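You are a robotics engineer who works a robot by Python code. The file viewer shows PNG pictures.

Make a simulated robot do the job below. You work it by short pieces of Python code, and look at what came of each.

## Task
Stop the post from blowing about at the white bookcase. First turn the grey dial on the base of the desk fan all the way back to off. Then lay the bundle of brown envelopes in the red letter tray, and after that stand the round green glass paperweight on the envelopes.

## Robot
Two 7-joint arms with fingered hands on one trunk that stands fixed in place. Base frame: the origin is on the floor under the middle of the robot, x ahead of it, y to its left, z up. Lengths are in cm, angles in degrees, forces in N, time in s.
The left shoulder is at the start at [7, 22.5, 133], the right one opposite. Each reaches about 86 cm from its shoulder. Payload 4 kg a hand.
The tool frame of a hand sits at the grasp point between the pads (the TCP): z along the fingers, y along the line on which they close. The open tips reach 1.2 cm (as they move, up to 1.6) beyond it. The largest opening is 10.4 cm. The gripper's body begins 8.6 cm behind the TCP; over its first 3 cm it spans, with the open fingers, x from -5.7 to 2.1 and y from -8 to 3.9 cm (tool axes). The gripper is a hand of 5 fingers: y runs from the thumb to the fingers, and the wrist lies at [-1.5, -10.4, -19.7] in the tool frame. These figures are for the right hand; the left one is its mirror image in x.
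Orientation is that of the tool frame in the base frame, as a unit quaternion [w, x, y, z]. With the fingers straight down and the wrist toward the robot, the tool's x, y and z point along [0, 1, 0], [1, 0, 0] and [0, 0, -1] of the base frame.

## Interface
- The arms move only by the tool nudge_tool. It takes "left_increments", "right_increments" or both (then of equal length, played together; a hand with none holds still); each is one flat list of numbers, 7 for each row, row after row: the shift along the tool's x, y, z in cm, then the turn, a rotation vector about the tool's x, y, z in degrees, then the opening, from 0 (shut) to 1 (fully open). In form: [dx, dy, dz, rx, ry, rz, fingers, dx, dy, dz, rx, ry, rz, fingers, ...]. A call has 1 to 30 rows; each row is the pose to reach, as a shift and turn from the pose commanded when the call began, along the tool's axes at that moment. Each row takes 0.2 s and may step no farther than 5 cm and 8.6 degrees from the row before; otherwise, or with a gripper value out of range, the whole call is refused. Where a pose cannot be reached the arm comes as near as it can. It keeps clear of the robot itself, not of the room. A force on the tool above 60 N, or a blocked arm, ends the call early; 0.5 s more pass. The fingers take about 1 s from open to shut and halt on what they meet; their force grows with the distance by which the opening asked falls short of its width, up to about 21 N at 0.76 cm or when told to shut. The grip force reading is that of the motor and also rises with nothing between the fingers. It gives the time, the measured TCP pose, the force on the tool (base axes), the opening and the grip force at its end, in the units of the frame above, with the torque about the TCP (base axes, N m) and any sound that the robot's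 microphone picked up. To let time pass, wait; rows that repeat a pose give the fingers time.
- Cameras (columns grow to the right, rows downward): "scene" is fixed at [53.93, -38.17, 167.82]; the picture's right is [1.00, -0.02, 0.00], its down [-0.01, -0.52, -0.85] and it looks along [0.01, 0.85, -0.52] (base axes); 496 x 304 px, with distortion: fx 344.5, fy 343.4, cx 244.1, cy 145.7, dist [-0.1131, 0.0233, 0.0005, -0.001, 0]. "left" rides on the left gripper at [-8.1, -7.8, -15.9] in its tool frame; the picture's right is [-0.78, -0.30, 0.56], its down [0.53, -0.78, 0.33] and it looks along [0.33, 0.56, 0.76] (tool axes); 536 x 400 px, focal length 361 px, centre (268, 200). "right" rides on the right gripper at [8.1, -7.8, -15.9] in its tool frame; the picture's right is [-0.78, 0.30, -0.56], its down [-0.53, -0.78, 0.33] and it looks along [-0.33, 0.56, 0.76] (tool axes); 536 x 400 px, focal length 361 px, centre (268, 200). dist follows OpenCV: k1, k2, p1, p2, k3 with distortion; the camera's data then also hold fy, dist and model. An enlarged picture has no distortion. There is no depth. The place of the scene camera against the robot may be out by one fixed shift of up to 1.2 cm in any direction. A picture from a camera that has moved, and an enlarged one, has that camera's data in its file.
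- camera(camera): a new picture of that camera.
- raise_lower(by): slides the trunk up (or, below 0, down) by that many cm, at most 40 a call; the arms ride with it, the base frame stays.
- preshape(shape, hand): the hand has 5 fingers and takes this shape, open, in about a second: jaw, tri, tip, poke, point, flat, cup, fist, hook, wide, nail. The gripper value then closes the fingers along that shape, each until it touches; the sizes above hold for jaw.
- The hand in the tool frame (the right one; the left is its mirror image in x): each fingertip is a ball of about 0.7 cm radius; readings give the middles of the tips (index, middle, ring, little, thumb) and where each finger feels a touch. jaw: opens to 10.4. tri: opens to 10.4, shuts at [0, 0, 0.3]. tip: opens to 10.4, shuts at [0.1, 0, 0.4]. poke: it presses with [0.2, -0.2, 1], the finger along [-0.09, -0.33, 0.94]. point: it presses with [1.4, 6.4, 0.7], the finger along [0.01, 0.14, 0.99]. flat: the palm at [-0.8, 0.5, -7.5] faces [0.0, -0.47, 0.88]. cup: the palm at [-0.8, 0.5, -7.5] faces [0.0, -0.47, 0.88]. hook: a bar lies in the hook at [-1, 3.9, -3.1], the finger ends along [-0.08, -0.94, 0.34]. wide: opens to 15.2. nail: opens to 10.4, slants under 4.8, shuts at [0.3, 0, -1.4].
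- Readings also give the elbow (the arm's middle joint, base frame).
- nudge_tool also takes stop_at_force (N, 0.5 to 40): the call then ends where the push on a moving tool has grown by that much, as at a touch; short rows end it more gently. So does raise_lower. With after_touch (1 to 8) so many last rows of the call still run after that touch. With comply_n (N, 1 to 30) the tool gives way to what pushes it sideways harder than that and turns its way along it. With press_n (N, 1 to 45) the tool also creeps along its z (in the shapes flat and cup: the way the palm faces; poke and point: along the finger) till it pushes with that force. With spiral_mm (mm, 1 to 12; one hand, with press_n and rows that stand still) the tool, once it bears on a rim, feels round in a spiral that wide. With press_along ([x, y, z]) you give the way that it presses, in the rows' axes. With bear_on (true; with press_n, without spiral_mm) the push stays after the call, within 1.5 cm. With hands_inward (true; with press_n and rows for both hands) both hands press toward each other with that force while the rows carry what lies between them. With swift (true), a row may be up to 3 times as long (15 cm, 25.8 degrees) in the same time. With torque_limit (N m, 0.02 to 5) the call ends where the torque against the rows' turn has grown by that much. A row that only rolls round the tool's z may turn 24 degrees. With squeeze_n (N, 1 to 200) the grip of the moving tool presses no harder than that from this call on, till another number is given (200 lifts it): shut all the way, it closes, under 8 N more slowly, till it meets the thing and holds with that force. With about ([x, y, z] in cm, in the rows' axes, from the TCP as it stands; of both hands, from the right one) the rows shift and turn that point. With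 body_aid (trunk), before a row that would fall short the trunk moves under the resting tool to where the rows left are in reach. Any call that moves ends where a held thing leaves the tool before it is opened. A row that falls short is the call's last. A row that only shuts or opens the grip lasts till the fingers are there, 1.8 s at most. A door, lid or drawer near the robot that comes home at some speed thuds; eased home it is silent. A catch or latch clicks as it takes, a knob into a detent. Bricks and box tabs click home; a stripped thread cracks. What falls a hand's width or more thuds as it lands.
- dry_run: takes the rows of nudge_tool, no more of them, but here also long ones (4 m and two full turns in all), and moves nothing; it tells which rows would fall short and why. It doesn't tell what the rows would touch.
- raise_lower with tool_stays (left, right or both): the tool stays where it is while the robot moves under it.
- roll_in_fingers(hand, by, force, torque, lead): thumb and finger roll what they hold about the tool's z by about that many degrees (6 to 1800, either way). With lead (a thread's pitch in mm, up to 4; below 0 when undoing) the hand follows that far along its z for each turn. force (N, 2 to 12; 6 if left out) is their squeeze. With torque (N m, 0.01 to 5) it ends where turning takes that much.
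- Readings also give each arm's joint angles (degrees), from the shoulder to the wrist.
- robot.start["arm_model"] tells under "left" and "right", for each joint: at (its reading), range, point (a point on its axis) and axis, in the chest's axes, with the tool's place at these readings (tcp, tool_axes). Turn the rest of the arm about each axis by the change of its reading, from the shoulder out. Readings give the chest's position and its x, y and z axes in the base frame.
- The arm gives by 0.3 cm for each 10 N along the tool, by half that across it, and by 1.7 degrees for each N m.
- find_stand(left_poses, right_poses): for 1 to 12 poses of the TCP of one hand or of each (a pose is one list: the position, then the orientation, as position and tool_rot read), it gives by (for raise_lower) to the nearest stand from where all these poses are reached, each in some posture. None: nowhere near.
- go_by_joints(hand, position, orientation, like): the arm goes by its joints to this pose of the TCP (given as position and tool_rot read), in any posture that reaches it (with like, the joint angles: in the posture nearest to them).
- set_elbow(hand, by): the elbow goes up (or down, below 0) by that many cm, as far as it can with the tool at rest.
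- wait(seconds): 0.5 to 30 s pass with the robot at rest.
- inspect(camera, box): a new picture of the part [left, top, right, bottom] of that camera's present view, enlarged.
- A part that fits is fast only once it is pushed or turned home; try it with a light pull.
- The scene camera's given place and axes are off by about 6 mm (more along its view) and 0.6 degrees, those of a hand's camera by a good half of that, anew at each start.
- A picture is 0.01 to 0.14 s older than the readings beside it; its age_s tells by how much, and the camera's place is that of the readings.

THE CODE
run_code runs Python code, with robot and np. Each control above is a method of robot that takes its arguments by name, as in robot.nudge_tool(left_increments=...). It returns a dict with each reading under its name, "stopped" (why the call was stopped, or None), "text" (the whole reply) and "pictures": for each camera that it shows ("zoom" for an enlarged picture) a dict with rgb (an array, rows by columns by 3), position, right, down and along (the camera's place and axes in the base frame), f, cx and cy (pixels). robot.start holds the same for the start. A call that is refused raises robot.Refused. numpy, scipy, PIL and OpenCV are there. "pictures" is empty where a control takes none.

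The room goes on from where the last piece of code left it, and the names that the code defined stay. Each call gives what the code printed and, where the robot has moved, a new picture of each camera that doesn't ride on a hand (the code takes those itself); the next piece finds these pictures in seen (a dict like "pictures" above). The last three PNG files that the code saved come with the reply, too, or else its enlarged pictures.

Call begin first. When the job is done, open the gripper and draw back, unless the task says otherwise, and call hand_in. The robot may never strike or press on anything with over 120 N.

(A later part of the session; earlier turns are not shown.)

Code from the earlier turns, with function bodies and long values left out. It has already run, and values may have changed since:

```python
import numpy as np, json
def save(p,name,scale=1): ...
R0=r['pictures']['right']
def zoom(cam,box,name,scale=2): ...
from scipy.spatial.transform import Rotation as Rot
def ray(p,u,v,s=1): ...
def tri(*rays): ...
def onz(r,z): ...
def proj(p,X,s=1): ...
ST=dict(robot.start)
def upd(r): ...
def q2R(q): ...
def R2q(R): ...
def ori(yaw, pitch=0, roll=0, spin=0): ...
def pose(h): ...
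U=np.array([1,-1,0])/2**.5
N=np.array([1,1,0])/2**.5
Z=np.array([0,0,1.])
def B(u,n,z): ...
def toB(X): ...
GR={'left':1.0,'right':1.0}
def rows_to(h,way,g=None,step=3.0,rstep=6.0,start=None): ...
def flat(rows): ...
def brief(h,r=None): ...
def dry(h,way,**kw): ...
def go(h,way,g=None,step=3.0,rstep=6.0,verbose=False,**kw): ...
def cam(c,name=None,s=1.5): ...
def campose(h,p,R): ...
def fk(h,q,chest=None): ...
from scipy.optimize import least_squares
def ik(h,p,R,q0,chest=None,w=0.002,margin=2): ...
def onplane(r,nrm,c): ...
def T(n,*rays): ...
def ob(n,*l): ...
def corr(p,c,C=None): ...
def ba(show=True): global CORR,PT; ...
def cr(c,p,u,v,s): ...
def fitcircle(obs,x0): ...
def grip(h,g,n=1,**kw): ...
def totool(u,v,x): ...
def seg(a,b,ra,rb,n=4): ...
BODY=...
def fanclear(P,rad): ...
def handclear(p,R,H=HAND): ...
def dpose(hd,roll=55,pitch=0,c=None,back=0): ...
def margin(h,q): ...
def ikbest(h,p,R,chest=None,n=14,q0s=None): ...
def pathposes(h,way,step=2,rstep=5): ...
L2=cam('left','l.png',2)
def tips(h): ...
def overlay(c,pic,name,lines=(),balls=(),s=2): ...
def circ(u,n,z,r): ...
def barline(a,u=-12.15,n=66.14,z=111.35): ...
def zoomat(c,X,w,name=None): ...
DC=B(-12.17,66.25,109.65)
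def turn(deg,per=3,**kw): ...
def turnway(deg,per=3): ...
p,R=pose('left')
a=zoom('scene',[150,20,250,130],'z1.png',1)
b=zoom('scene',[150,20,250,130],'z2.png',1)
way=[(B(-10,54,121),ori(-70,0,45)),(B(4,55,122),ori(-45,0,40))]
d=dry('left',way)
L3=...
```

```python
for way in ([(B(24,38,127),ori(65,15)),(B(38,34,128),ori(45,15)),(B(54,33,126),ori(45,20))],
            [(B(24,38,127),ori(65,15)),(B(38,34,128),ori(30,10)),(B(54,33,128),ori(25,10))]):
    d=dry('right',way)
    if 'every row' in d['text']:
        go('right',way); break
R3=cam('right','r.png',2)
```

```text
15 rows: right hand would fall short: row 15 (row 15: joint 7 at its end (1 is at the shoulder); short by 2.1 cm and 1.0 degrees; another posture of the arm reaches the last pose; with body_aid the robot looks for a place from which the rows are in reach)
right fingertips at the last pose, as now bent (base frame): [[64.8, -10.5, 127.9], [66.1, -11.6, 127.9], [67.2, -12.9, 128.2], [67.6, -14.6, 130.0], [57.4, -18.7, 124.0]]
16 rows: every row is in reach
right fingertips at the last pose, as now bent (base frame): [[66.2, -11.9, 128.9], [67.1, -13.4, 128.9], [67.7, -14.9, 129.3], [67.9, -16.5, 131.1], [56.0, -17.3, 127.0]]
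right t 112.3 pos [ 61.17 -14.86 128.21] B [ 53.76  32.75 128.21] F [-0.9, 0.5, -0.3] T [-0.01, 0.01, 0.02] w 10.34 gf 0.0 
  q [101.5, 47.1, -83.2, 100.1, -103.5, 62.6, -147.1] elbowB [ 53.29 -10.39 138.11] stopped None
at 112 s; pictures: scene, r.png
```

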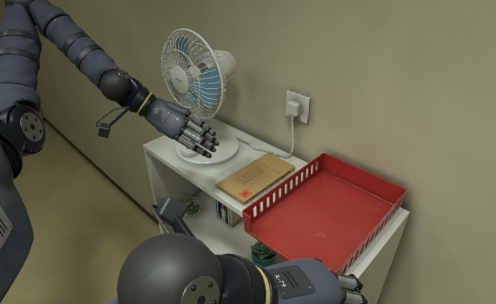

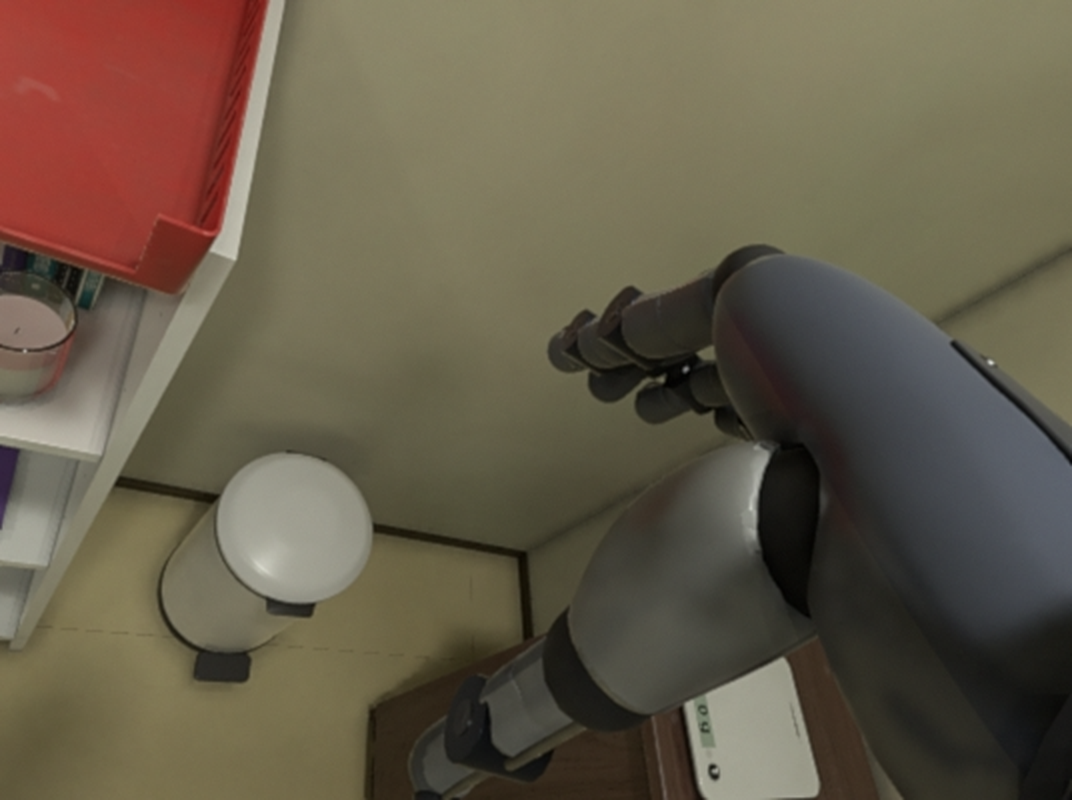

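```python
way=[(B(56,24,116),ori(15,10))]
d=dry('right',way)
if 'every row' in d['text']: go('right',way)
WF=seg((-.5,-5.5,-5.4),(0,-7.3,-.7),1.3,.8)
for x in (-.8,1.1,2.7,4.4): WF+=seg((x,2.9,-8.1),(x,6.3,-4.6),1.1,1.05,3)+seg((x,6.3,-4.6),(x,7.3,-.7 if x<4 else -2.7),1.05,.75,3)
HW=np.array(BODY+WF)
def boxd(Pb,lo,hi): return np.linalg.norm(np.maximum(0,np.maximum(np.array(lo)-Pb,Pb-np.array(hi))),axis=1)
TRAYW=[((22.2,54,104.9),(22.7,88.2,111.6)),((47.3,54,104.9),(47.8,88.2,111.6)),((22.2,87.7,104.9),(47.8,88.2,111.6)),((22.2,54,104.9),(25.2,54.5,111.6)),((44.7,54,104.9),(47.8,54.5,111.6))]
def trayclear(p,R,H):
    P=p+H[:,:3]@R.T; Pb=np.c_[P@U,P@N,P[:,2]]
    return min((boxd(Pb,*w)-H[:,3]).min() for w in TRAYW)
for ro in (30,35,38,42,45):
    R=ori(-43.2,2,ro)
    print(ro,[ (round(handclear(B(*a),R,HW)[0],1),round(trayclear(B(*a),R,HW),1)) for a in [(11,72,106),(11,70,109),(12,67,114.5),(24,67,115),(36,72,114),(36,72,106.2),(35,72,106.2)]])
ob('FR',('L',L3,733,331,2)); ob('FL',('L',L3,860,525,2)); ob('BR',('L',L3,595,541,2)); ob('BL',('L',L3,652,692,2)); ob('stamp',('L',L3,724,393,2)); ob('trayFLret',('L',L3,623,93,2)); ob('trayBL',('L',L3,494,512,2)); ob('trayFRret',('R',R3,158,214,2))
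ba()
```

```text
6 rows: every row is in reach
right fingertips at the last pose, as now bent (base frame): [[62.1, -20.6, 116.7], [62.7, -22.2, 116.7], [63.0, -23.9, 117.1], [62.9, -25.4, 118.9], [51.1, -24.2, 114.8]]
right t 113.9 pos [ 56.52 -22.82 115.78] B [ 56.1   23.83 115.78] F [-0.9, -0.3, -0.2] T [-0.02, 0.0, 0.0] w 10.34 gf 0.1 
  q [90.2, 63.9, -89.9, 117.1, -123.8, 54.9, -130.7] elbowB [ 52.99 -19.78 133.3 ] stopped None
30 [(np.float64(-0.5), np.float64(3.1)), (np.float64(0.2), np.float64(3.1)), (np.float64(3.0), np.float64(3.7)), (np.float64(10.7), np.float64(5.9)), (np.float64(19.4), np.float64(4.2)), (np.float64(20.2), np.float64(3.0)), (np.float64(19.2), np.float64(2.7))]
35 [(np.float64(1.0), np.float64(3.1)), (np.float64(1.8), np.float64(3.1)), (np.float64(4.4), np.float64(3.6)), (np.float64(11.7), np.float64(5.8)), (np.float64(19.8), np.float64(4.1)), (np.float64(20.8), np.float64(1.7)), (np.float64(19.9), np.float64(1.2))]
38 [(np.float64(1.9), np.float64(3.1)), (np.float64(2.7), np.float64(3.1)), (np.float64(5.2), np.float64(3.6)), (np.float64(12.3), np.float64(5.7)), (np.float64(20.2), np.float64(4.1)), (np.float64(21.2), np.float64(1.0)), (np.float64(20.3), np.float64(0.4))]
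42 [(np.float64(3.1), np.float64(3.1)), (np.float64(3.9), np.float64(3.1)), (np.float64(6.2), np.float64(3.5)), (np.float64(13.1), np.float64(5.4)), (np.float64(20.6), np.float64(4.0)), (np.float64(21.8), np.float64(0.3)), (np.float64(20.9), np.float64(-0.5))]
45 [(np.float64(4.0), np.float64(3.1)), (np.float64(4.8), np.float64(3.1)), (np.float64(6.9), np.float64(3.5)), (np.float64(13.7), np.float64(5.2)), (np.float64(21.0), np.float64(4.0)), (np.float64(22.3), np.float64(0.1)), (np.float64(21.4), np.float64(-0.9))]
{'L': array([-0.08, -0.02,  0.27, -0.07,  0.09, -0.27]), 'R': array([-0.24,  0.07,  0.15, -0.08, -0.19, -0.26]), 'S': array([ 0.01, -0.18,  1.22, -1.  , -0.2 ,  0.29])}
d1 [ -9.99  67.57 108.47] [0.05 0.08 0.03 0.01]
d2 [-10.    64.92 108.46] [0.06 0.12 0.05 0.01]
d0 [-12.09  68.75 108.63] [0. 0.]
mo [-10.9   66.54 111.14] [0.   0.01 0.01]
mi [-11.71  66.33 111.18] [0.04 0.03 0.02]
tail [-13.67  65.98 111.  ] [0.06 0.01 0.05]
FR [ 16.36  60.98 106.  ] [0.11 0.22 0.03 0.18 0.05 0.12]
FL [  5.25  60.82 106.  ] [0.15 0.08 0.12 0.2 ]
BL [  5.41  83.12 106.01] [0.1 0.  0.1]
BR [ 16.4   83.18 106.  ] [0.04 0.04 0.03 0.05]
stamp [ 14.34  63.46 106.15] [0.1  0.14 0.05 0.1  0.07]
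pw [-21.39  69.64  74.56] [0.02 0.07 0.08]
shelfL [-28.42  59.49  72.06] [0.03 0.07 0.09]
topFL [-30.27  58.83 104.66] [0. 0.]
trayFLret [ 25.01  54.01 111.35] [0.1  0.03 0.09 0.1 ]
trayFRret [ 44.64  54.3  111.07] [0.04 0.04 0.07]
trayBL [ 22.59  88.21 111.22] [0.11 0.12 0.19]
hub [-12.4   64.37 131.57] [0.01 0.01]
at 114 s; pictures: scene
```

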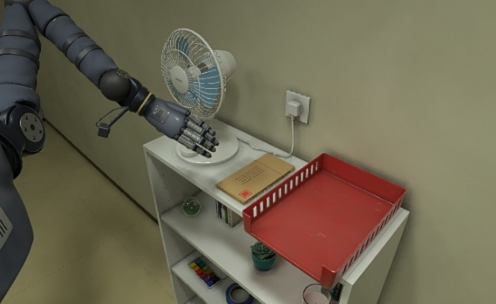

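```python
RE=ori(-43.4,2,38)
way=[(B(11,62,117),RE),(B(10.85,68,112.5),RE),(B(10.85,71.9,109.5),RE)]
print(np.array([(handclear(*a,HW)[0],trayclear(*a,HW)) for a in pathposes('left',way,step=1)]).min(0))
d=dry('left',way,step=2)
if 'every row' in d['text']:
    go('left',way,step=2,g=0.85,stop_at_force=6)
    print(np.array([toB(t) for t in tips('left')]))
    L4=cam('left')
    env=[[PT[k] for k in ('FL','FR','BR','BL','FL')]]
    tp=tips('left')
    overlay('L',L4,'l.png',env+[[t,np.r_[t[:2],104.7]] for t in tp[[0,1,4]]],[(t,.7) for t in tp])
    zoom('scene',[150,70,330,215],'z1.png')
```

```text
[0.78 3.28]
13 rows: every row is in reach
left fingertips at the last pose, as now bent (base frame): [[63.2, 37.5, 110.2], [64.2, 38.6, 111.1], [64.9, 39.3, 112.4], [64.5, 39.9, 114.8], [52.8, 48.0, 110.1]]
left t 123.6 pos [ 58.55  43.28 109.81] B [ 10.8   72.   109.81] F [-0.4, 0.1, -0.2] T [0.02, -0.01, -0.02] w 12.7 gf 0.0 
  q [-43.0, 116.3, 14.7, 105.6, 29.5, -16.6, 33.9] elbowB [-23.65  50.16 142.94] stopped None
[[ 18.    71.53 110.09]
 [ 17.8   72.92 110.99]
 [ 17.79  73.95 112.22]
 [ 17.31  73.98 114.68]
 [  3.54  71.48 109.93]]
at 124 s; pictures: scene, l.png, z1.png
```

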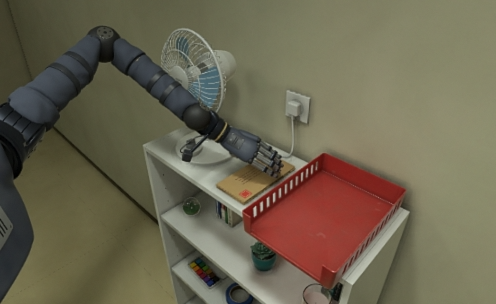

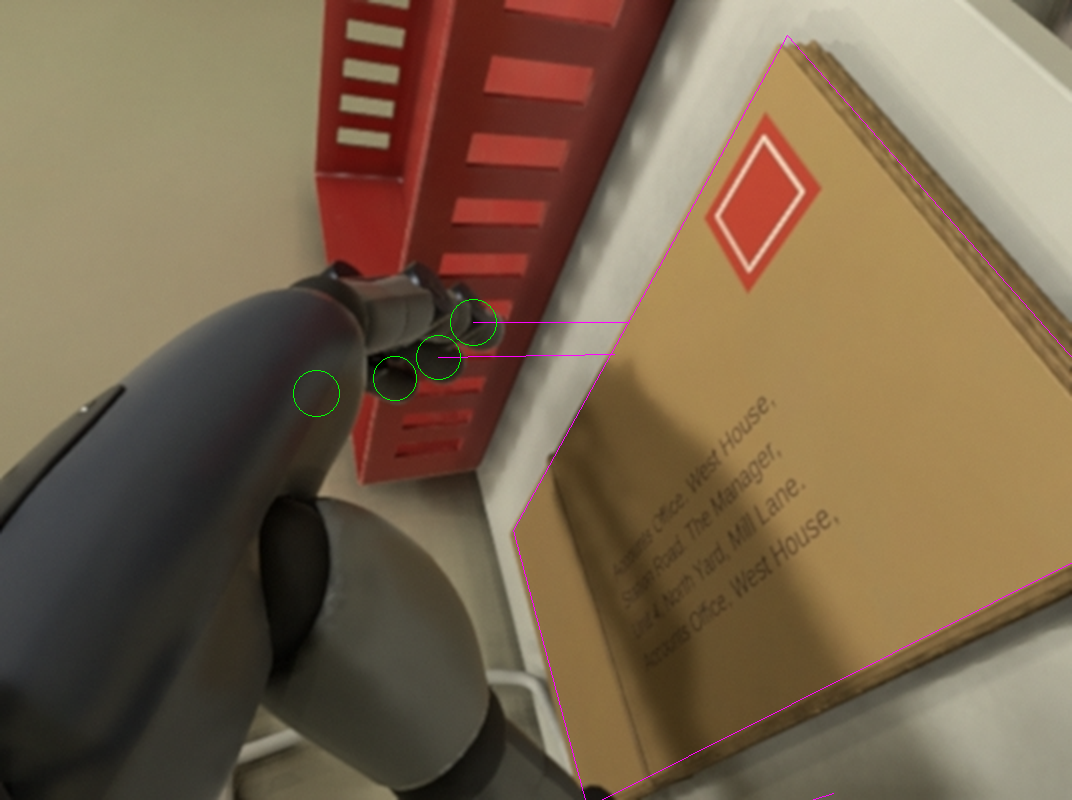

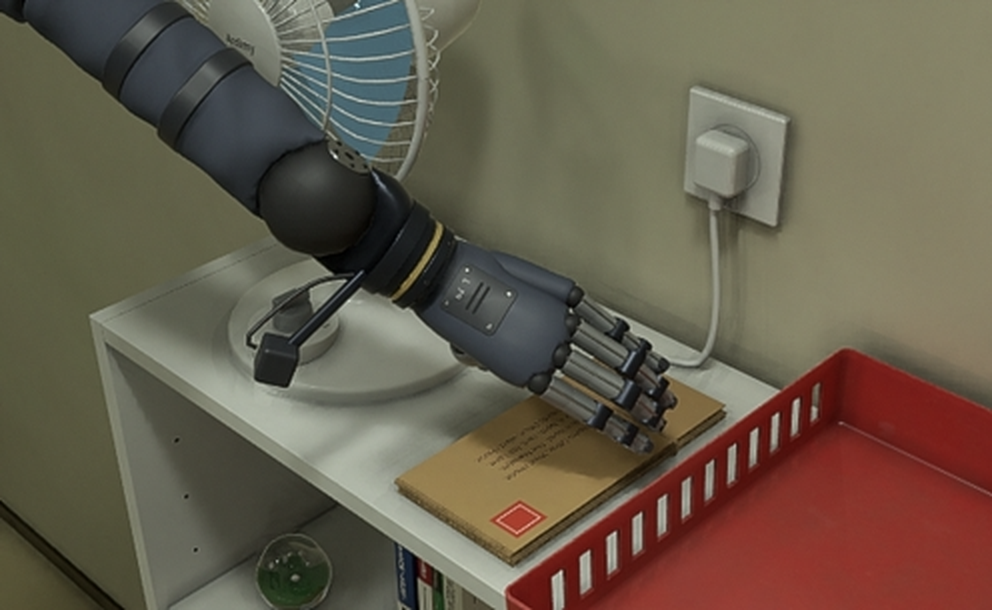

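```python
def armclear(h='left'):
    q=ST[h+'_joint angles']; pts=fk(h,q)[2]; P=np.linspace(pts[3],pts[5],12)
    return round(fanclear(P,np.linspace(5.5,4.8,12))[0],1)
print('forearm',armclear())
go('left',[(B(10.9,72.0,107.2),RE)],g=0.82,step=1.0,stop_at_force=3)
go('left',[(B(10.9,72.0,104.8),RE)],step=0.25,stop_at_force=2)
print(np.array([toB(t) for t in tips('left')]),ST['left_touch'] if 'left_touch' in ST else '', armclear())
L4=cam('left','l.png',2)
```

```text
forearm 1.1
left t 125.1 pos [ 58.56  43.16 107.12] B [ 10.89  71.93 107.12] F [-0.8, 0.1, -0.4] T [0.01, -0.01, 0.04] w 12.41 gf 0.0 
  q [-50.9, 113.9, 20.8, 104.3, 24.4, -17.2, 35.4] elbowB [-23.17  50.61 140.72] stopped None
left t 127.5 pos [ 58.55  43.37 105.58] B [ 10.73  72.07 105.58] F [1.0, -0.1, 1.8] T [0.08, 0.04, -0.02] w 12.47 gf 0.0 
  q [-56.3, 113.1, 25.1, 103.2, 21.2, -18.2, 37.2] elbowB [-23.61  50.98 139.37] stopped stopped in row 9 (left hand): the force on the tool changed by as much as was asked; the commanded pose now lies on the row's line, as far along as the tool got
[[ 17.66  71.52 105.7 ]
 [ 17.68  73.02 106.64]
 [ 17.73  74.1  107.97]
 [ 17.03  74.07 110.35]
 [  3.75  71.55 105.71]] [None, None, None, None, [-0.39, -7.41, 0.16]] 1.5
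at 128 s; pictures: scene, l.png
```

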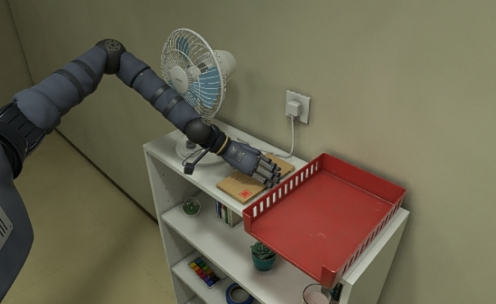

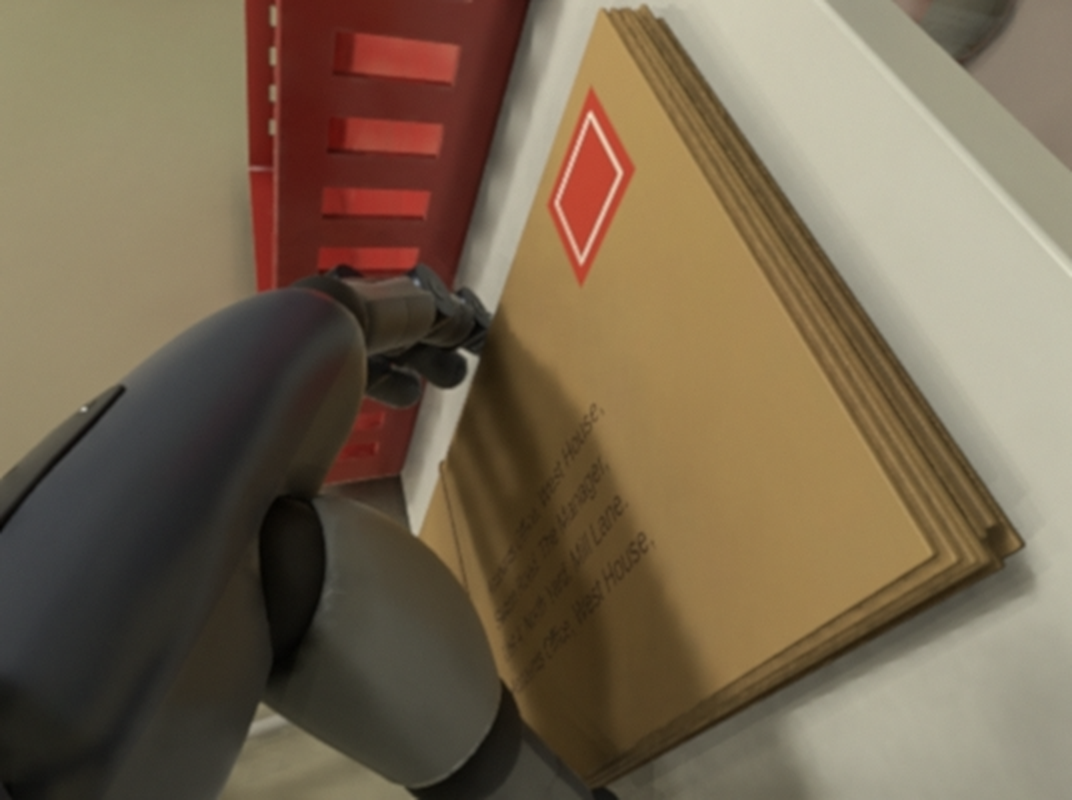

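```python
p,R=pose('left')
go('left',[(p+B(0.1,0.15,0.25),R)])
r=grip('left',0.66,3,squeeze_n=12); brief('left'); print(ST['left_touch'],ST.get('left_mean force'))
print(np.array([toB(t) for t in tips('left')]))
L4=cam('left','l.png',2)
zoom('scene',[210,135,300,205],'z1.png')
```

```text
left t 128.2 pos [ 58.63  43.27 105.76] B [ 10.86  72.05 105.76] F [0.7, -0.3, -0.6] T [-0.01, -0.01, 0.01] w 12.47 gf 0.0 
  q [-55.7, 113.1, 24.7, 103.3, 21.5, -18.0, 37.1] elbowB [-23.47  50.68 139.57] stopped None
left t 129.4 pos [ 58.66  43.14 105.86] B [ 10.97  71.98 105.86] F [-1.1, -0.3, 2.7] T [0.13, 0.09, -0.07] w 11.65 gf 12.4 
  q [-55.4, 113.2, 24.4, 103.3, 21.7, -18.1, 36.9] elbowB [-23.41  50.95 139.43] stopped None
[[-0.71, 5.95, -0.94], [0.9, 5.97, 0.31], None, None, [0.03, -5.74, -0.39]] [-0.69, 0.35, 1.43]
[[ 17.45  71.63 105.72]
 [ 17.4   72.99 106.71]
 [ 16.97  74.23 107.74]
 [ 16.31  74.37 110.05]
 [  4.94  71.89 105.8 ]]
at 129 s; pictures: scene, l.png, z1.png
```

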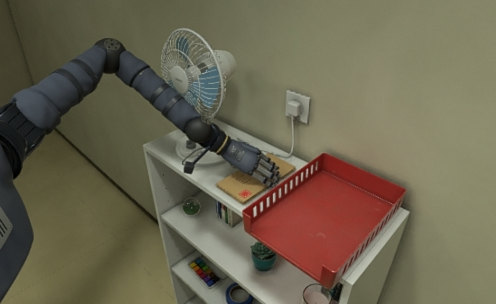

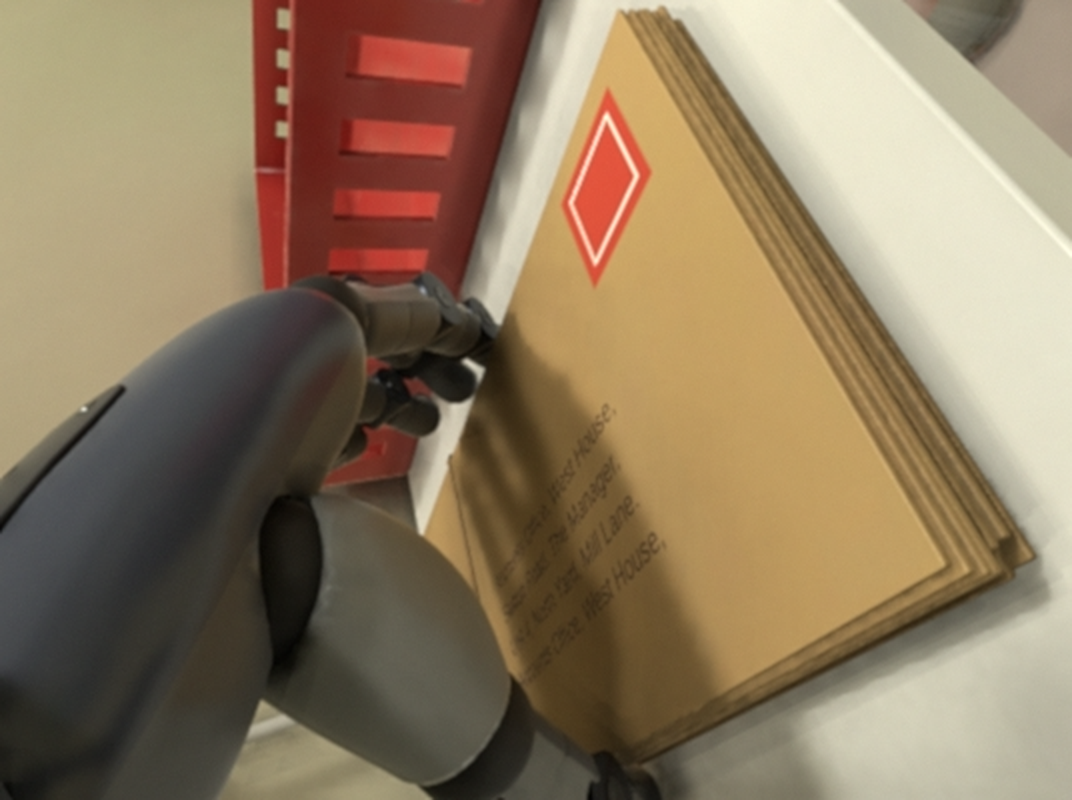

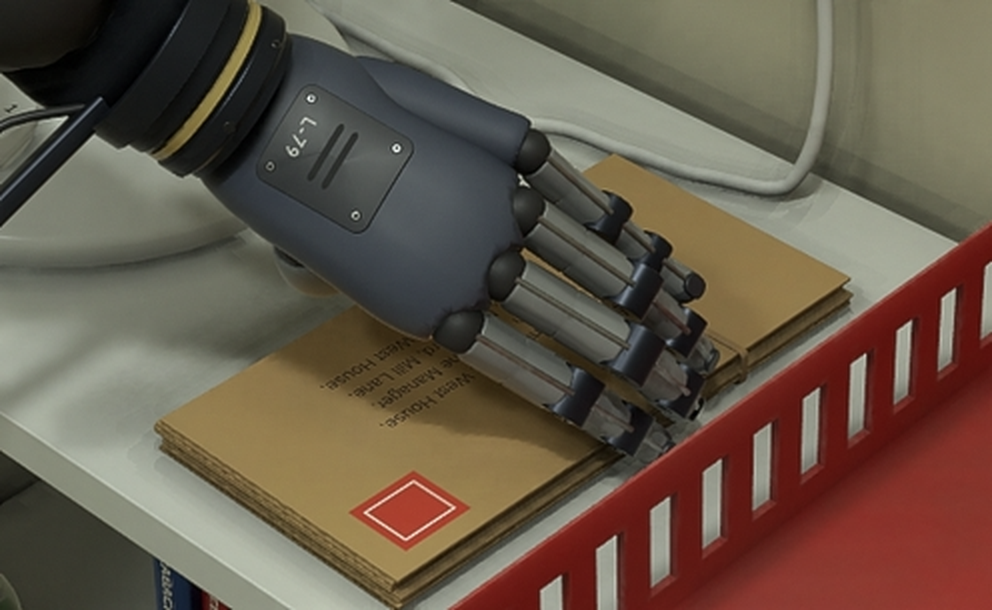

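```python
p,R=pose('left')
r=go('left',[(p+B(0,-0.1,0.6),R),(p+B(0.3,-1.2,2.0),R)],step=0.4)
r=upd(robot.wait(seconds=1)); brief('left'); print(ST['left_touch'],ST.get('left_mean force'),armclear())
L4=cam('left','l.png',2)
zoom('scene',[210,135,300,205],'z1.png')
```

```text
left t 131.2 pos [ 58.18  42.3  107.84] B [ 11.23  71.05 107.84] F [-0.1, 0.5, -0.9] T [0.0, -0.03, 0.03] w 11.36 gf 11.9 
  q [-49.7, 113.6, 20.9, 106.6, 24.8, -19.7, 35.4] elbowB [-24.06  50.38 140.52] stopped None
left t 132.2 pos [ 58.18  42.31 107.84] B [ 11.22  71.06 107.84] F [0.4, 0.0, -1.8] T [0.01, -0.03, 0.01] w 11.6 gf 11.9 
  q [-49.7, 113.7, 20.9, 106.6, 24.9, -19.6, 35.4] elbowB [-23.73  50.5  140.82] stopped None
[[-0.84, 5.96, -0.95], [0.66, 6.03, 0.52], None, None, [-0.12, -5.39, -0.55]] [-0.05, -0.05, -0.68] 2.2
at 132 s; pictures: scene, l.png, z1.png
```

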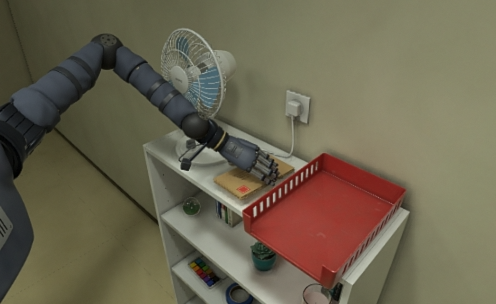

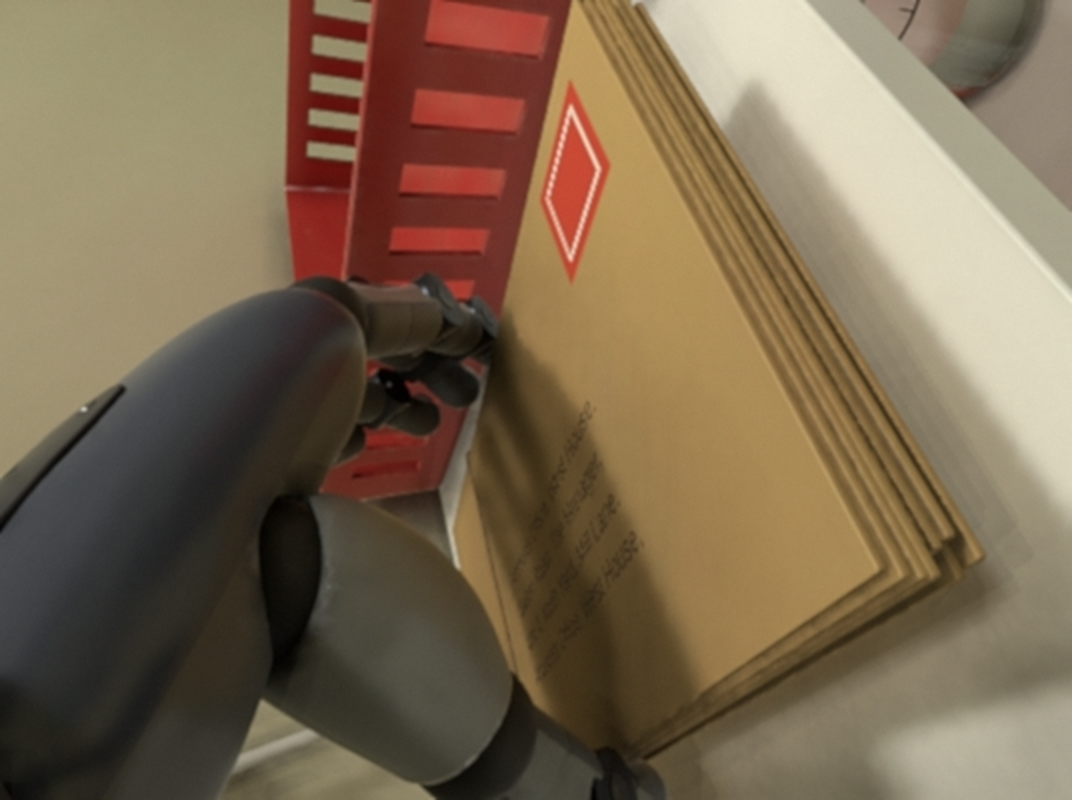

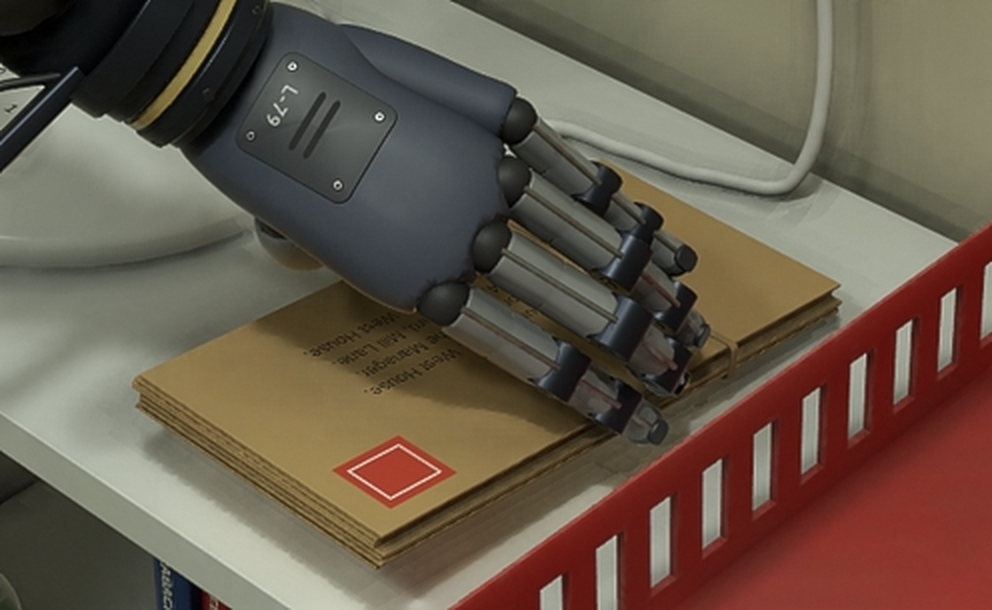

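```python
p,R=pose('left')
r=go('left',[(p+B(0.3,-1.8,2.5),R)],step=0.5)
r=upd(robot.wait(seconds=1)); brief('left'); print(ST['left_touch'],ST.get('left_mean force'),armclear())
L5=cam('left','l.png',2)
ze5=zoom('scene',[200,130,300,205],'z1.png')
```

```text
left t 134.1 pos [ 57.22  40.62 110.17] B [ 11.74  69.18 110.17] F [-0.8, 0.4, -0.8] T [0.04, -0.02, 0.0] w 11.55 gf 12.1 
  q [-41.9, 114.9, 16.4, 111.3, 29.4, -22.3, 33.6] elbowB [-24.14  49.71 142.6 ] stopped None
left t 135.1 pos [ 57.2   40.56 110.32] B [ 11.77  69.13 110.32] F [0.0, 0.4, -0.2] T [0.02, 0.02, -0.01] w 11.55 gf 12.7 
  q [-41.7, 114.9, 16.3, 111.2, 29.5, -22.2, 33.5] elbowB [-24.14  49.71 142.6 ] stopped None
[[-0.66, 5.94, -0.89], [0.72, 6.03, 0.46], None, None, [-0.25, -5.36, -0.76]] [0.09, 0.03, -0.71] 3.6
at 135 s; pictures: scene, l.png, z1.png
```

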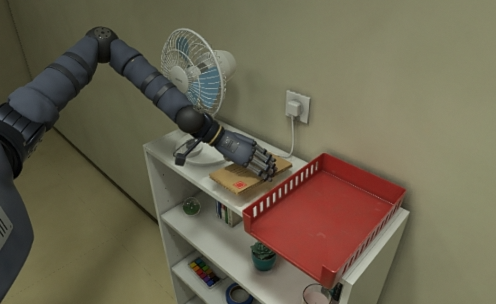

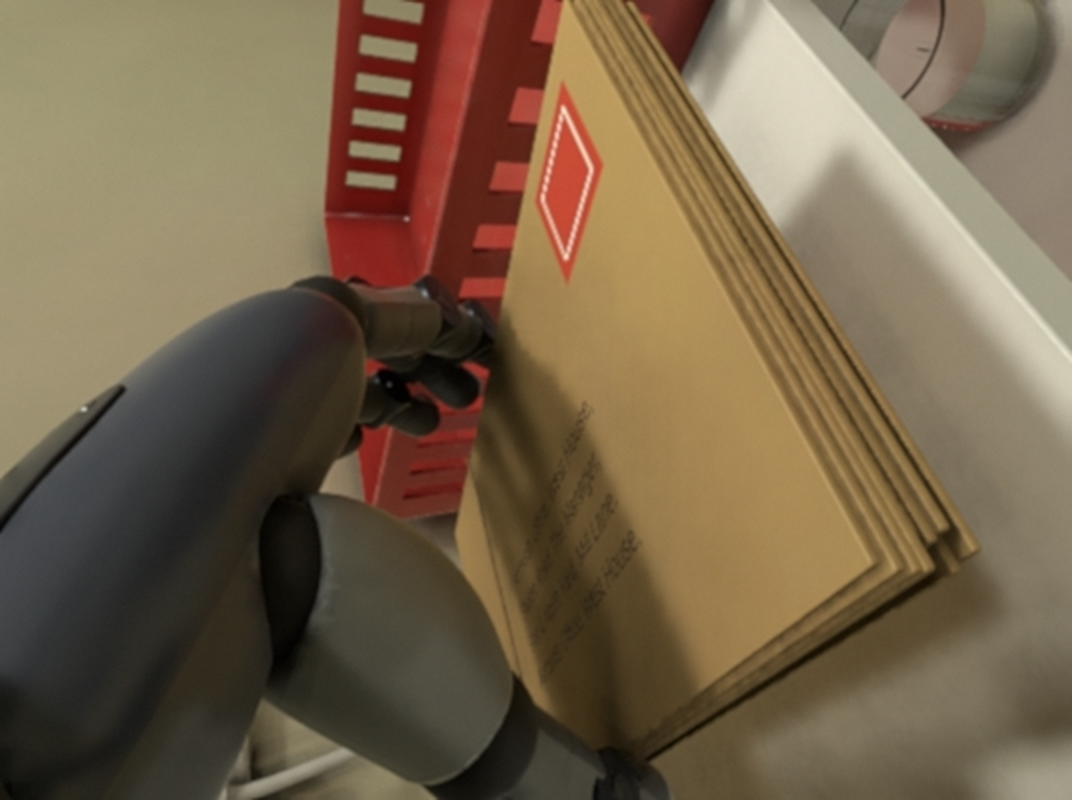

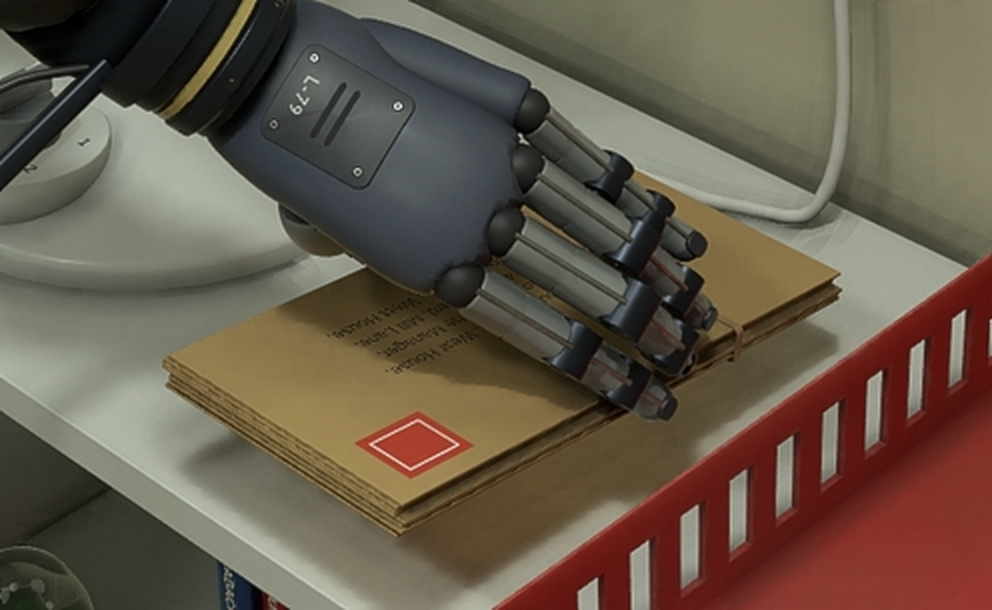

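```python
p,R=pose('left')
way=[(B(12.3,66.5,116.5),R),(B(22,67,116.5),R),(B(36,70,116),R)]
d=dry('left',way,step=1.2)
if 'every row' in d['text']:
    go('left',way[:1],step=0.8); print(armclear(),ST['left_touch'])
    go('left',way[1:2],step=1.0); print(armclear(),ST['left_touch'])
    L5=cam('left','l.png',1.5)
```

```text
27 rows: left hand would fall short: row 27 (row 27: joint 1, 2 at its end (1 is at the shoulder); short by 1.1 cm and 0.0 degrees; another posture of the arm reaches the last pose; with body_aid the robot looks for a place from which the rows are in reach)
left fingertips at the last pose, as now bent (base frame): [[79.2, 19.3, 115.9], [79.9, 20.6, 116.8], [80.7, 21.6, 117.8], [80.4, 22.0, 120.3], [70.4, 28.2, 115.7]]
at 135 s; pictures: scene
```

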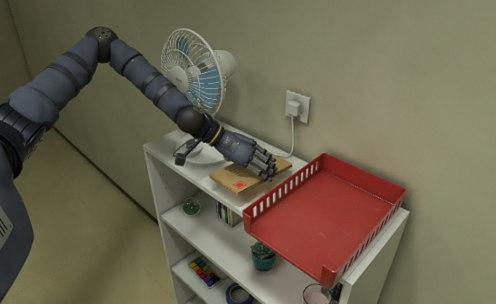

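```python
p,R=pose('left'); q0=np.array(ST['left_joint angles'])
def ikfix(h,p,R,q0,fix,free_dir=None):
    idx=[i for i in range(7) if i not in fix]
    def mk(x):
        q=np.array(q0,float); q[idx]=x[:len(idx)]
        for i,v in fix.items(): q[i]=v
        return q
    def f(x):
        P,Rr,_=fk(h,mk(x)); pp=p+(x[-1]*free_dir if free_dir is not None else 0)
        return np.r_[P-pp,Rot.from_matrix(R.T@Rr).as_rotvec()*20]
    x0=np.r_[np.array(q0,float)[idx],[0] if free_dir is not None else []]
    s=least_squares(f,x0); return mk(s.x),np.linalg.norm(s.fun),(s.x[-1] if free_dir is not None else 0)
for nn in (58,60,62,64):
    q,e,du=ikfix('left',B(10,nn,116.5),R,[0,90,-30,125,60,-30,10],{0:0,1:90},U); print(nn,q,round(e,3),'u',10+du, handclear(B(10+du,nn,116.5),R,HW))
q=[0,70,-30,125,80,-40,0]
for a in [(10,60,116.5),(16,63,116.5),(22,66,116.5),(30,69,116.5),(36,71,116),(36,71.5,106.5)]:
    q,e=ik('left',B(*a),R,q); print(a,q,round(e,2),toB(fk('left',q)[2][3]))
```

```text
58 [  0.    90.    -1.64 136.58  47.01 -52.64   5.78] 0.0 u 8.837255582081166 (np.float64(11.743241059809185), np.float64(19.037017195871492), np.float64(11.080121641004112))
60 [  0.    90.    -1.56 132.88  49.3  -50.22   2.21] 0.0 u 8.698939353623613 (np.float64(10.186176384731615), np.float64(17.42594757599077), np.float64(11.080121641004112))
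62 [  0.    90.    -1.49 129.16  51.87 -47.89  -1.64] 0.0 u 8.429672321883647 (np.float64(8.250045633258665), np.float64(15.796600652237533), np.float64(11.080121641004112))
64 [  0.    90.    -1.43 125.4   54.77 -45.68  -5.82] 0.0 u 8.025953875362598 (np.float64(6.253416674917198), np.float64(14.14727561421418), np.float64(11.080121641004112))
(10, 60, 116.5) [ 19.14  81.4  -16.64 132.02  49.01 -57.88  -2.88] 0.0 [-31.45  46.31 128.66]
(16, 63, 116.5) [ 36.87  62.65 -27.27 121.25  45.01 -69.15 -12.57] 0.0 [-23.64  48.96 121.52]
(22, 66, 116.5) [ 46.72  50.83 -33.39 108.75  40.98 -71.25 -17.87] 0.0 [-16.62  50.33 119.57]
(30, 69, 116.5) [ 56.43  37.75 -38.98  91.    36.52 -69.27 -22.73] 0.0 [ -8.15  50.77 119.67]
(36, 71, 116) [ 62.62  28.3  -41.96  75.07  34.11 -64.46 -26.34] 0.0 [ -2.1   50.11 120.89]
(36, 71.5, 106.5) [ 54.74  27.41 -43.5   70.4   30.08 -53.19 -25.52] 0.0 [ -3.    48.5  117.13]
at 135 s; pictures: none, as the robot has not moved
```

```python
p,R=pose('left')
way=[(B(11.5,65,115),R),(B(8.7,60,116.5),R)]
d=dry('left',way,step=0.9)
if 'every row' in d['text']:
    go('left',way,step=0.9); print(armclear(),ST['left_touch'],ST['chest position'])
    p,R=pose('left')
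    q,e,du=ikfix('left',p,R,[0,90,-2,132,50,-50,2],{0:0,1:90},U); print(q,e,du)
    L5=cam('left','l.png',1.5)
```

```text
14 rows: every row is in reach
left fingertips at the last pose, as now bent (base frame): [[52.8, 31.6, 116.5], [53.6, 32.9, 117.3], [54.3, 33.8, 118.4], [54.0, 34.2, 120.9], [44.0, 40.5, 116.2]]
left t 138.2 pos [ 48.34  36.38 116.59] B [  8.46  59.91 116.59] F [0.4, 0.8, -1.2] T [0.01, 0.0, -0.03] w 11.38 gf 12.0 
  q [-6.1, 113.3, -7.5, 133.3, 38.1, -32.7, 28.9] elbowB [-29.95  44.78 145.74] stopped None
11.7 [[-0.71, 5.85, -0.72], None, None, None, [-0.08, -5.47, -0.89]] [-0.14, -0.04, 133.2]
[  0.    90.    -1.3  132.95  49.65 -50.44   2.09] 5.837650523769821e-13 0.19865908757940176
at 138 s; pictures: scene, l.png
```

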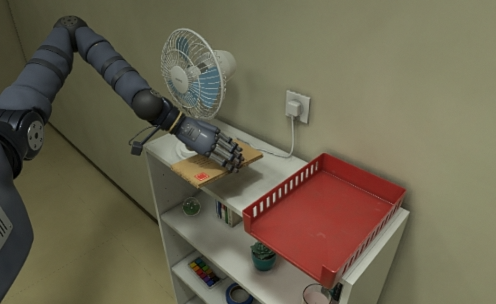

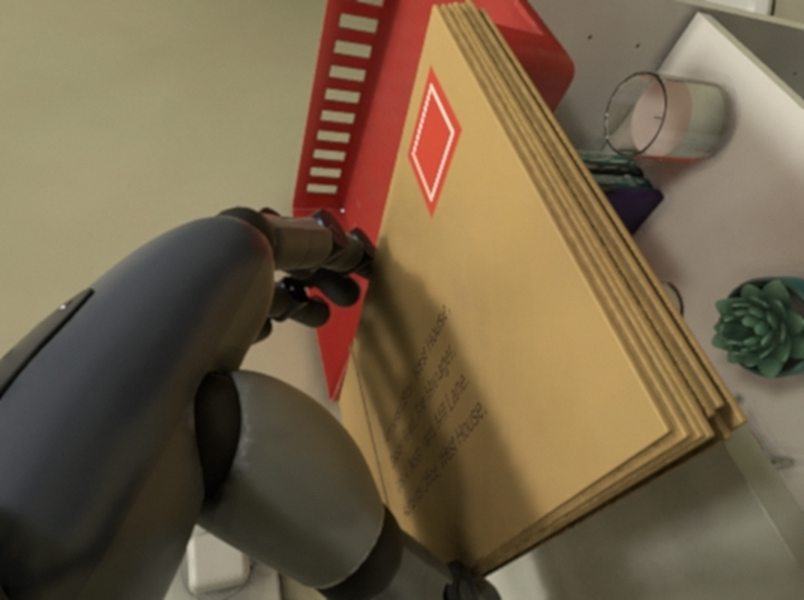

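```python
r=upd(robot.set_elbow(hand='left',by=-22)); brief('left'); print(ST['left_touch']); print(r['text'][-300:])
```

```text
left t 140.1 pos [ 48.47  36.42 116.56] B [  8.52  60.03 116.56] F [-0.4, 1.0, -0.4] T [-0.02, -0.02, -0.03] w 11.34 gf 11.5 
  q [12.2, 92.5, -12.4, 133.2, 51.9, -49.7, 2.5] elbowB [-33.02  45.51 133.58] stopped None
[[-0.65, 5.88, -0.81], None, None, None, [-0.11, -5.48, -0.83]]
.27, 5.7, -1.87], [0.06, -5.9, 0.16]]
right_joint angles: [93.6, 63.8, -91.8, 117.0, -121.7, 55.2, -131.1]
right_elbow: [23.1, -51.64, 133.08]
trunk travel left (down, up): [-82.7, 11.3]
chest position: [0.11, 0.0, 132.15]
chest axes: [[1.0, 0.0, -0.0003], [0.0, 1.0, -0.0001], [0.0003, 0.0001, 1.0]]
at 140 s; pictures: scene
```

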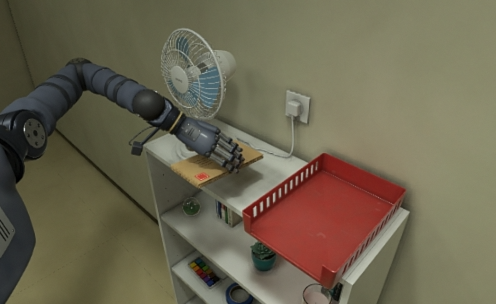

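```python
r=upd(robot.set_elbow(hand='left',by=-10)); brief('left'); print(ST['left_touch'])
p,R=pose('left')
way=[(B(14,63,116.5),RE),(B(22,67,116.5),RE),(B(36,71,116),RE),(B(36.2,71.5,106.4),RE)]
d=dry('left',way,step=2)
```

```text
left t 142.9 pos [ 48.46  36.42 116.57] B [  8.51  60.02 116.57] F [-0.1, 0.5, -0.9] T [-0.02, 0.03, 0.0] w 11.34 gf 11.8 
  q [16.0, 92.0, -13.2, 133.1, 54.9, -51.7, 0.4] elbowB [-32.96  45.54 132.13] stopped None
[[-0.68, 5.91, -0.78], None, None, None, [-0.11, -5.49, -0.78]]
22 rows: every row is in reach
left fingertips at the last pose, as now bent (base frame): [[80.4, 20.1, 106.2], [81.2, 21.3, 107.1], [81.9, 22.3, 108.2], [81.7, 22.7, 110.6], [71.7, 29.1, 106.1]]
at 143 s; pictures: scene
```

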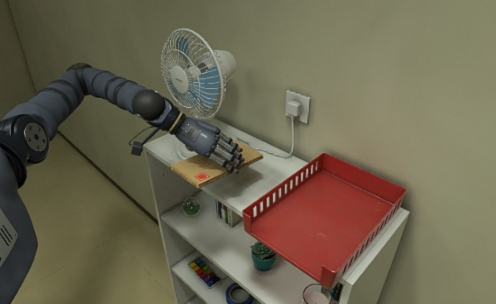

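```python
go('left',[(B(14,63,116.5),RE)],step=0.8); print(armclear(),ST['left_touch'])
if ST['left_joint angles'][1]<90:
    go('left',[(B(22,67,116.5),RE)],step=1.0); print(armclear(),ST['left_touch'])
    go('left',[(B(36,71,115.5),RE)],step=1.0); print(armclear(),ST['left_touch'])
L5=cam('left','l.png',1.5)
ze5=zoom('scene',[230,120,420,290],'z1.png')
```

```text
left t 145.0 pos [ 54.44  34.56 116.25] B [ 14.06  62.93 116.25] F [-0.3, -0.9, -0.5] T [0.03, 0.0, 0.0] w 11.34 gf 11.9 
  q [34.9, 65.7, -21.5, 123.1, 50.2, -70.6, -14.6] elbowB [-25.48  48.8  120.26] stopped None
8.8 [[-0.73, 5.9, -0.84], None, None, None, [-0.1, -5.51, -0.88]]
left t 147.3 pos [ 62.94  31.74 116.49] B [ 22.06  66.95 116.49] F [-0.3, -0.9, 0.0] T [0.01, 0.02, -0.01] w 11.34 gf 11.8 
  q [49.4, 49.4, -31.0, 107.0, 43.1, -74.8, -20.8] elbowB [-15.68  50.94 117.55] stopped None
7.1 [[-0.65, 5.99, -0.81], None, None, None, [-0.07, -5.54, -0.79]]
left t 150.8 pos [ 75.61  25.12 115.67] B [ 35.7   71.23 115.67] F [0.1, -0.1, -0.3] T [-0.01, -0.01, -0.01] w 11.34 gf 12.5 
  q [63.8, 27.8, -39.7, 75.5, 34.6, -67.3, -27.6] elbowB [ -1.74  50.42 119.  ] stopped None
10.4 [[-0.69, 5.96, -0.73], None, None, None, [-0.13, -5.5, -0.83]]
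at 151 s; pictures: scene, l.png, z1.png
```

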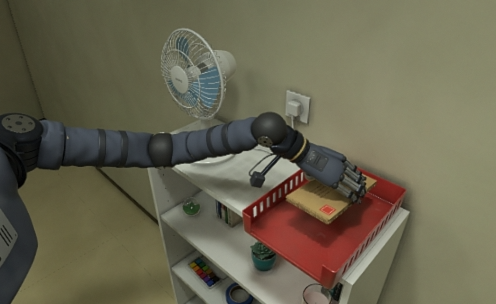

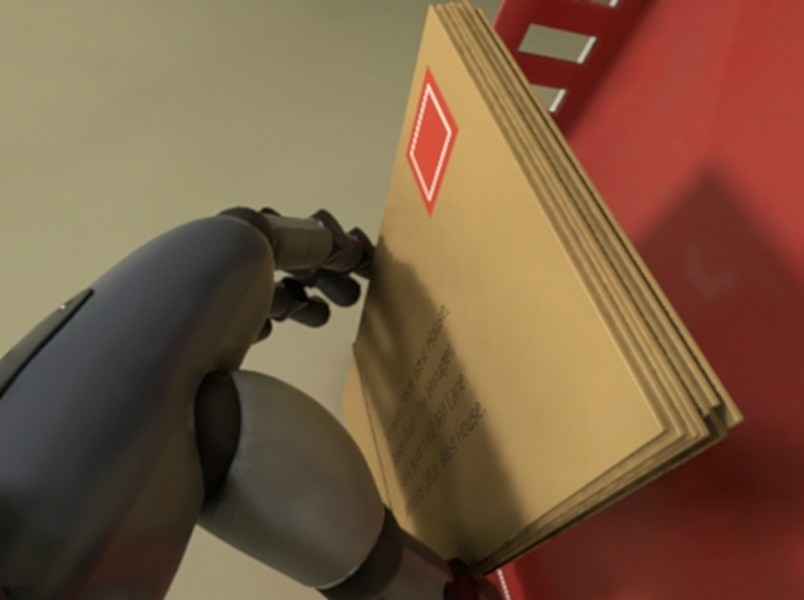

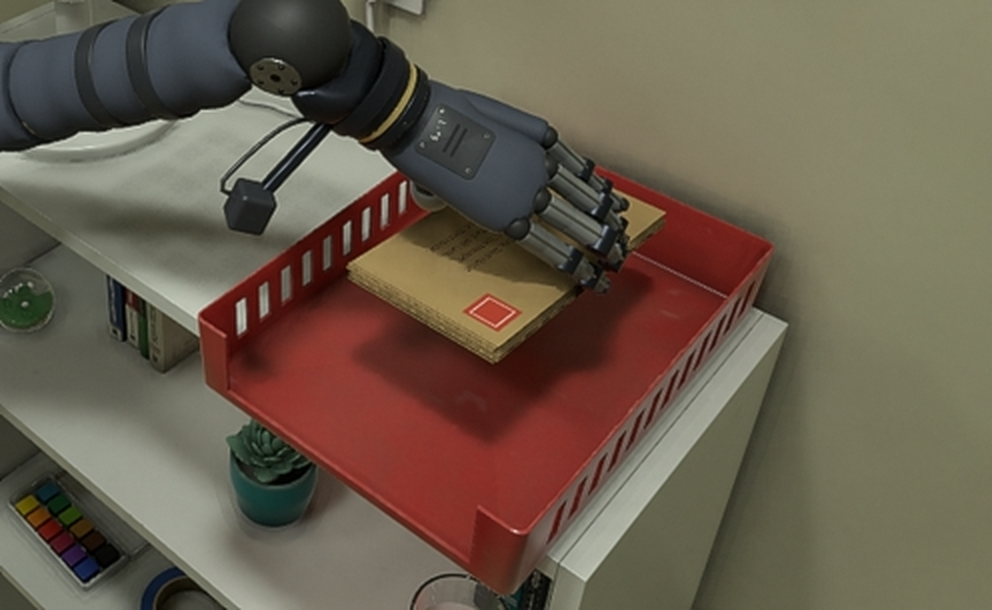

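```python
R40=ori(-43.4,2,40)
go('left',[(B(36.2,71.6,109.5),R40)],step=0.8,stop_at_force=4); print(armclear(),ST['left_touch'])
ze5=zoom('scene',[230,120,420,290],'z1.png')
if not ST['stopped']:
    go('left',[(B(36.2,71.6,105.6),R40)],step=0.2,stop_at_force=3); print(ST['left_touch'])
    r=upd(robot.wait(seconds=0.6)); print(ST['left_mean force'])
    L5=cam('left','l.png',1.5)
    ze6=zoom('scene',[230,120,420,290],'z2.png')
```

```text
left t 153.7 pos [ 76.38  24.93 109.62] B [ 36.38  71.64 109.62] F [-0.2, 0.8, -1.1] T [0.04, -0.02, -0.02] w 11.34 gf 11.8 
  q [58.1, 27.1, -41.5, 73.6, 29.8, -59.3, -27.0] elbowB [ -2.52  49.31 116.06] stopped None
12.2 [[-0.7, 5.86, -0.71], None, None, None, [-0.04, -5.54, -0.78]]
left t 158.2 pos [ 76.02  24.96 106.25] B [ 36.1   71.4  106.25] F [0.1, 0.1, 1.2] T [-0.11, -0.05, 0.01] w 11.56 gf 11.9 
  q [55.1, 26.9, -41.7, 72.8, 27.7, -56.1, -25.7] elbowB [ -2.92  48.54 115.  ] stopped stopped in row 20 (left hand): the force on the tool changed by as much as was asked; the commanded pose now lies on the row's line, as far along as the tool got
[[-0.73, 5.91, -0.82], [0.82, 5.96, 0.49], None, None, [-0.14, -5.52, -0.7]]
[-0.16, 0.06, 0.94]
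at 159 s; pictures: scene, z1.png, l.png, z2.png
```

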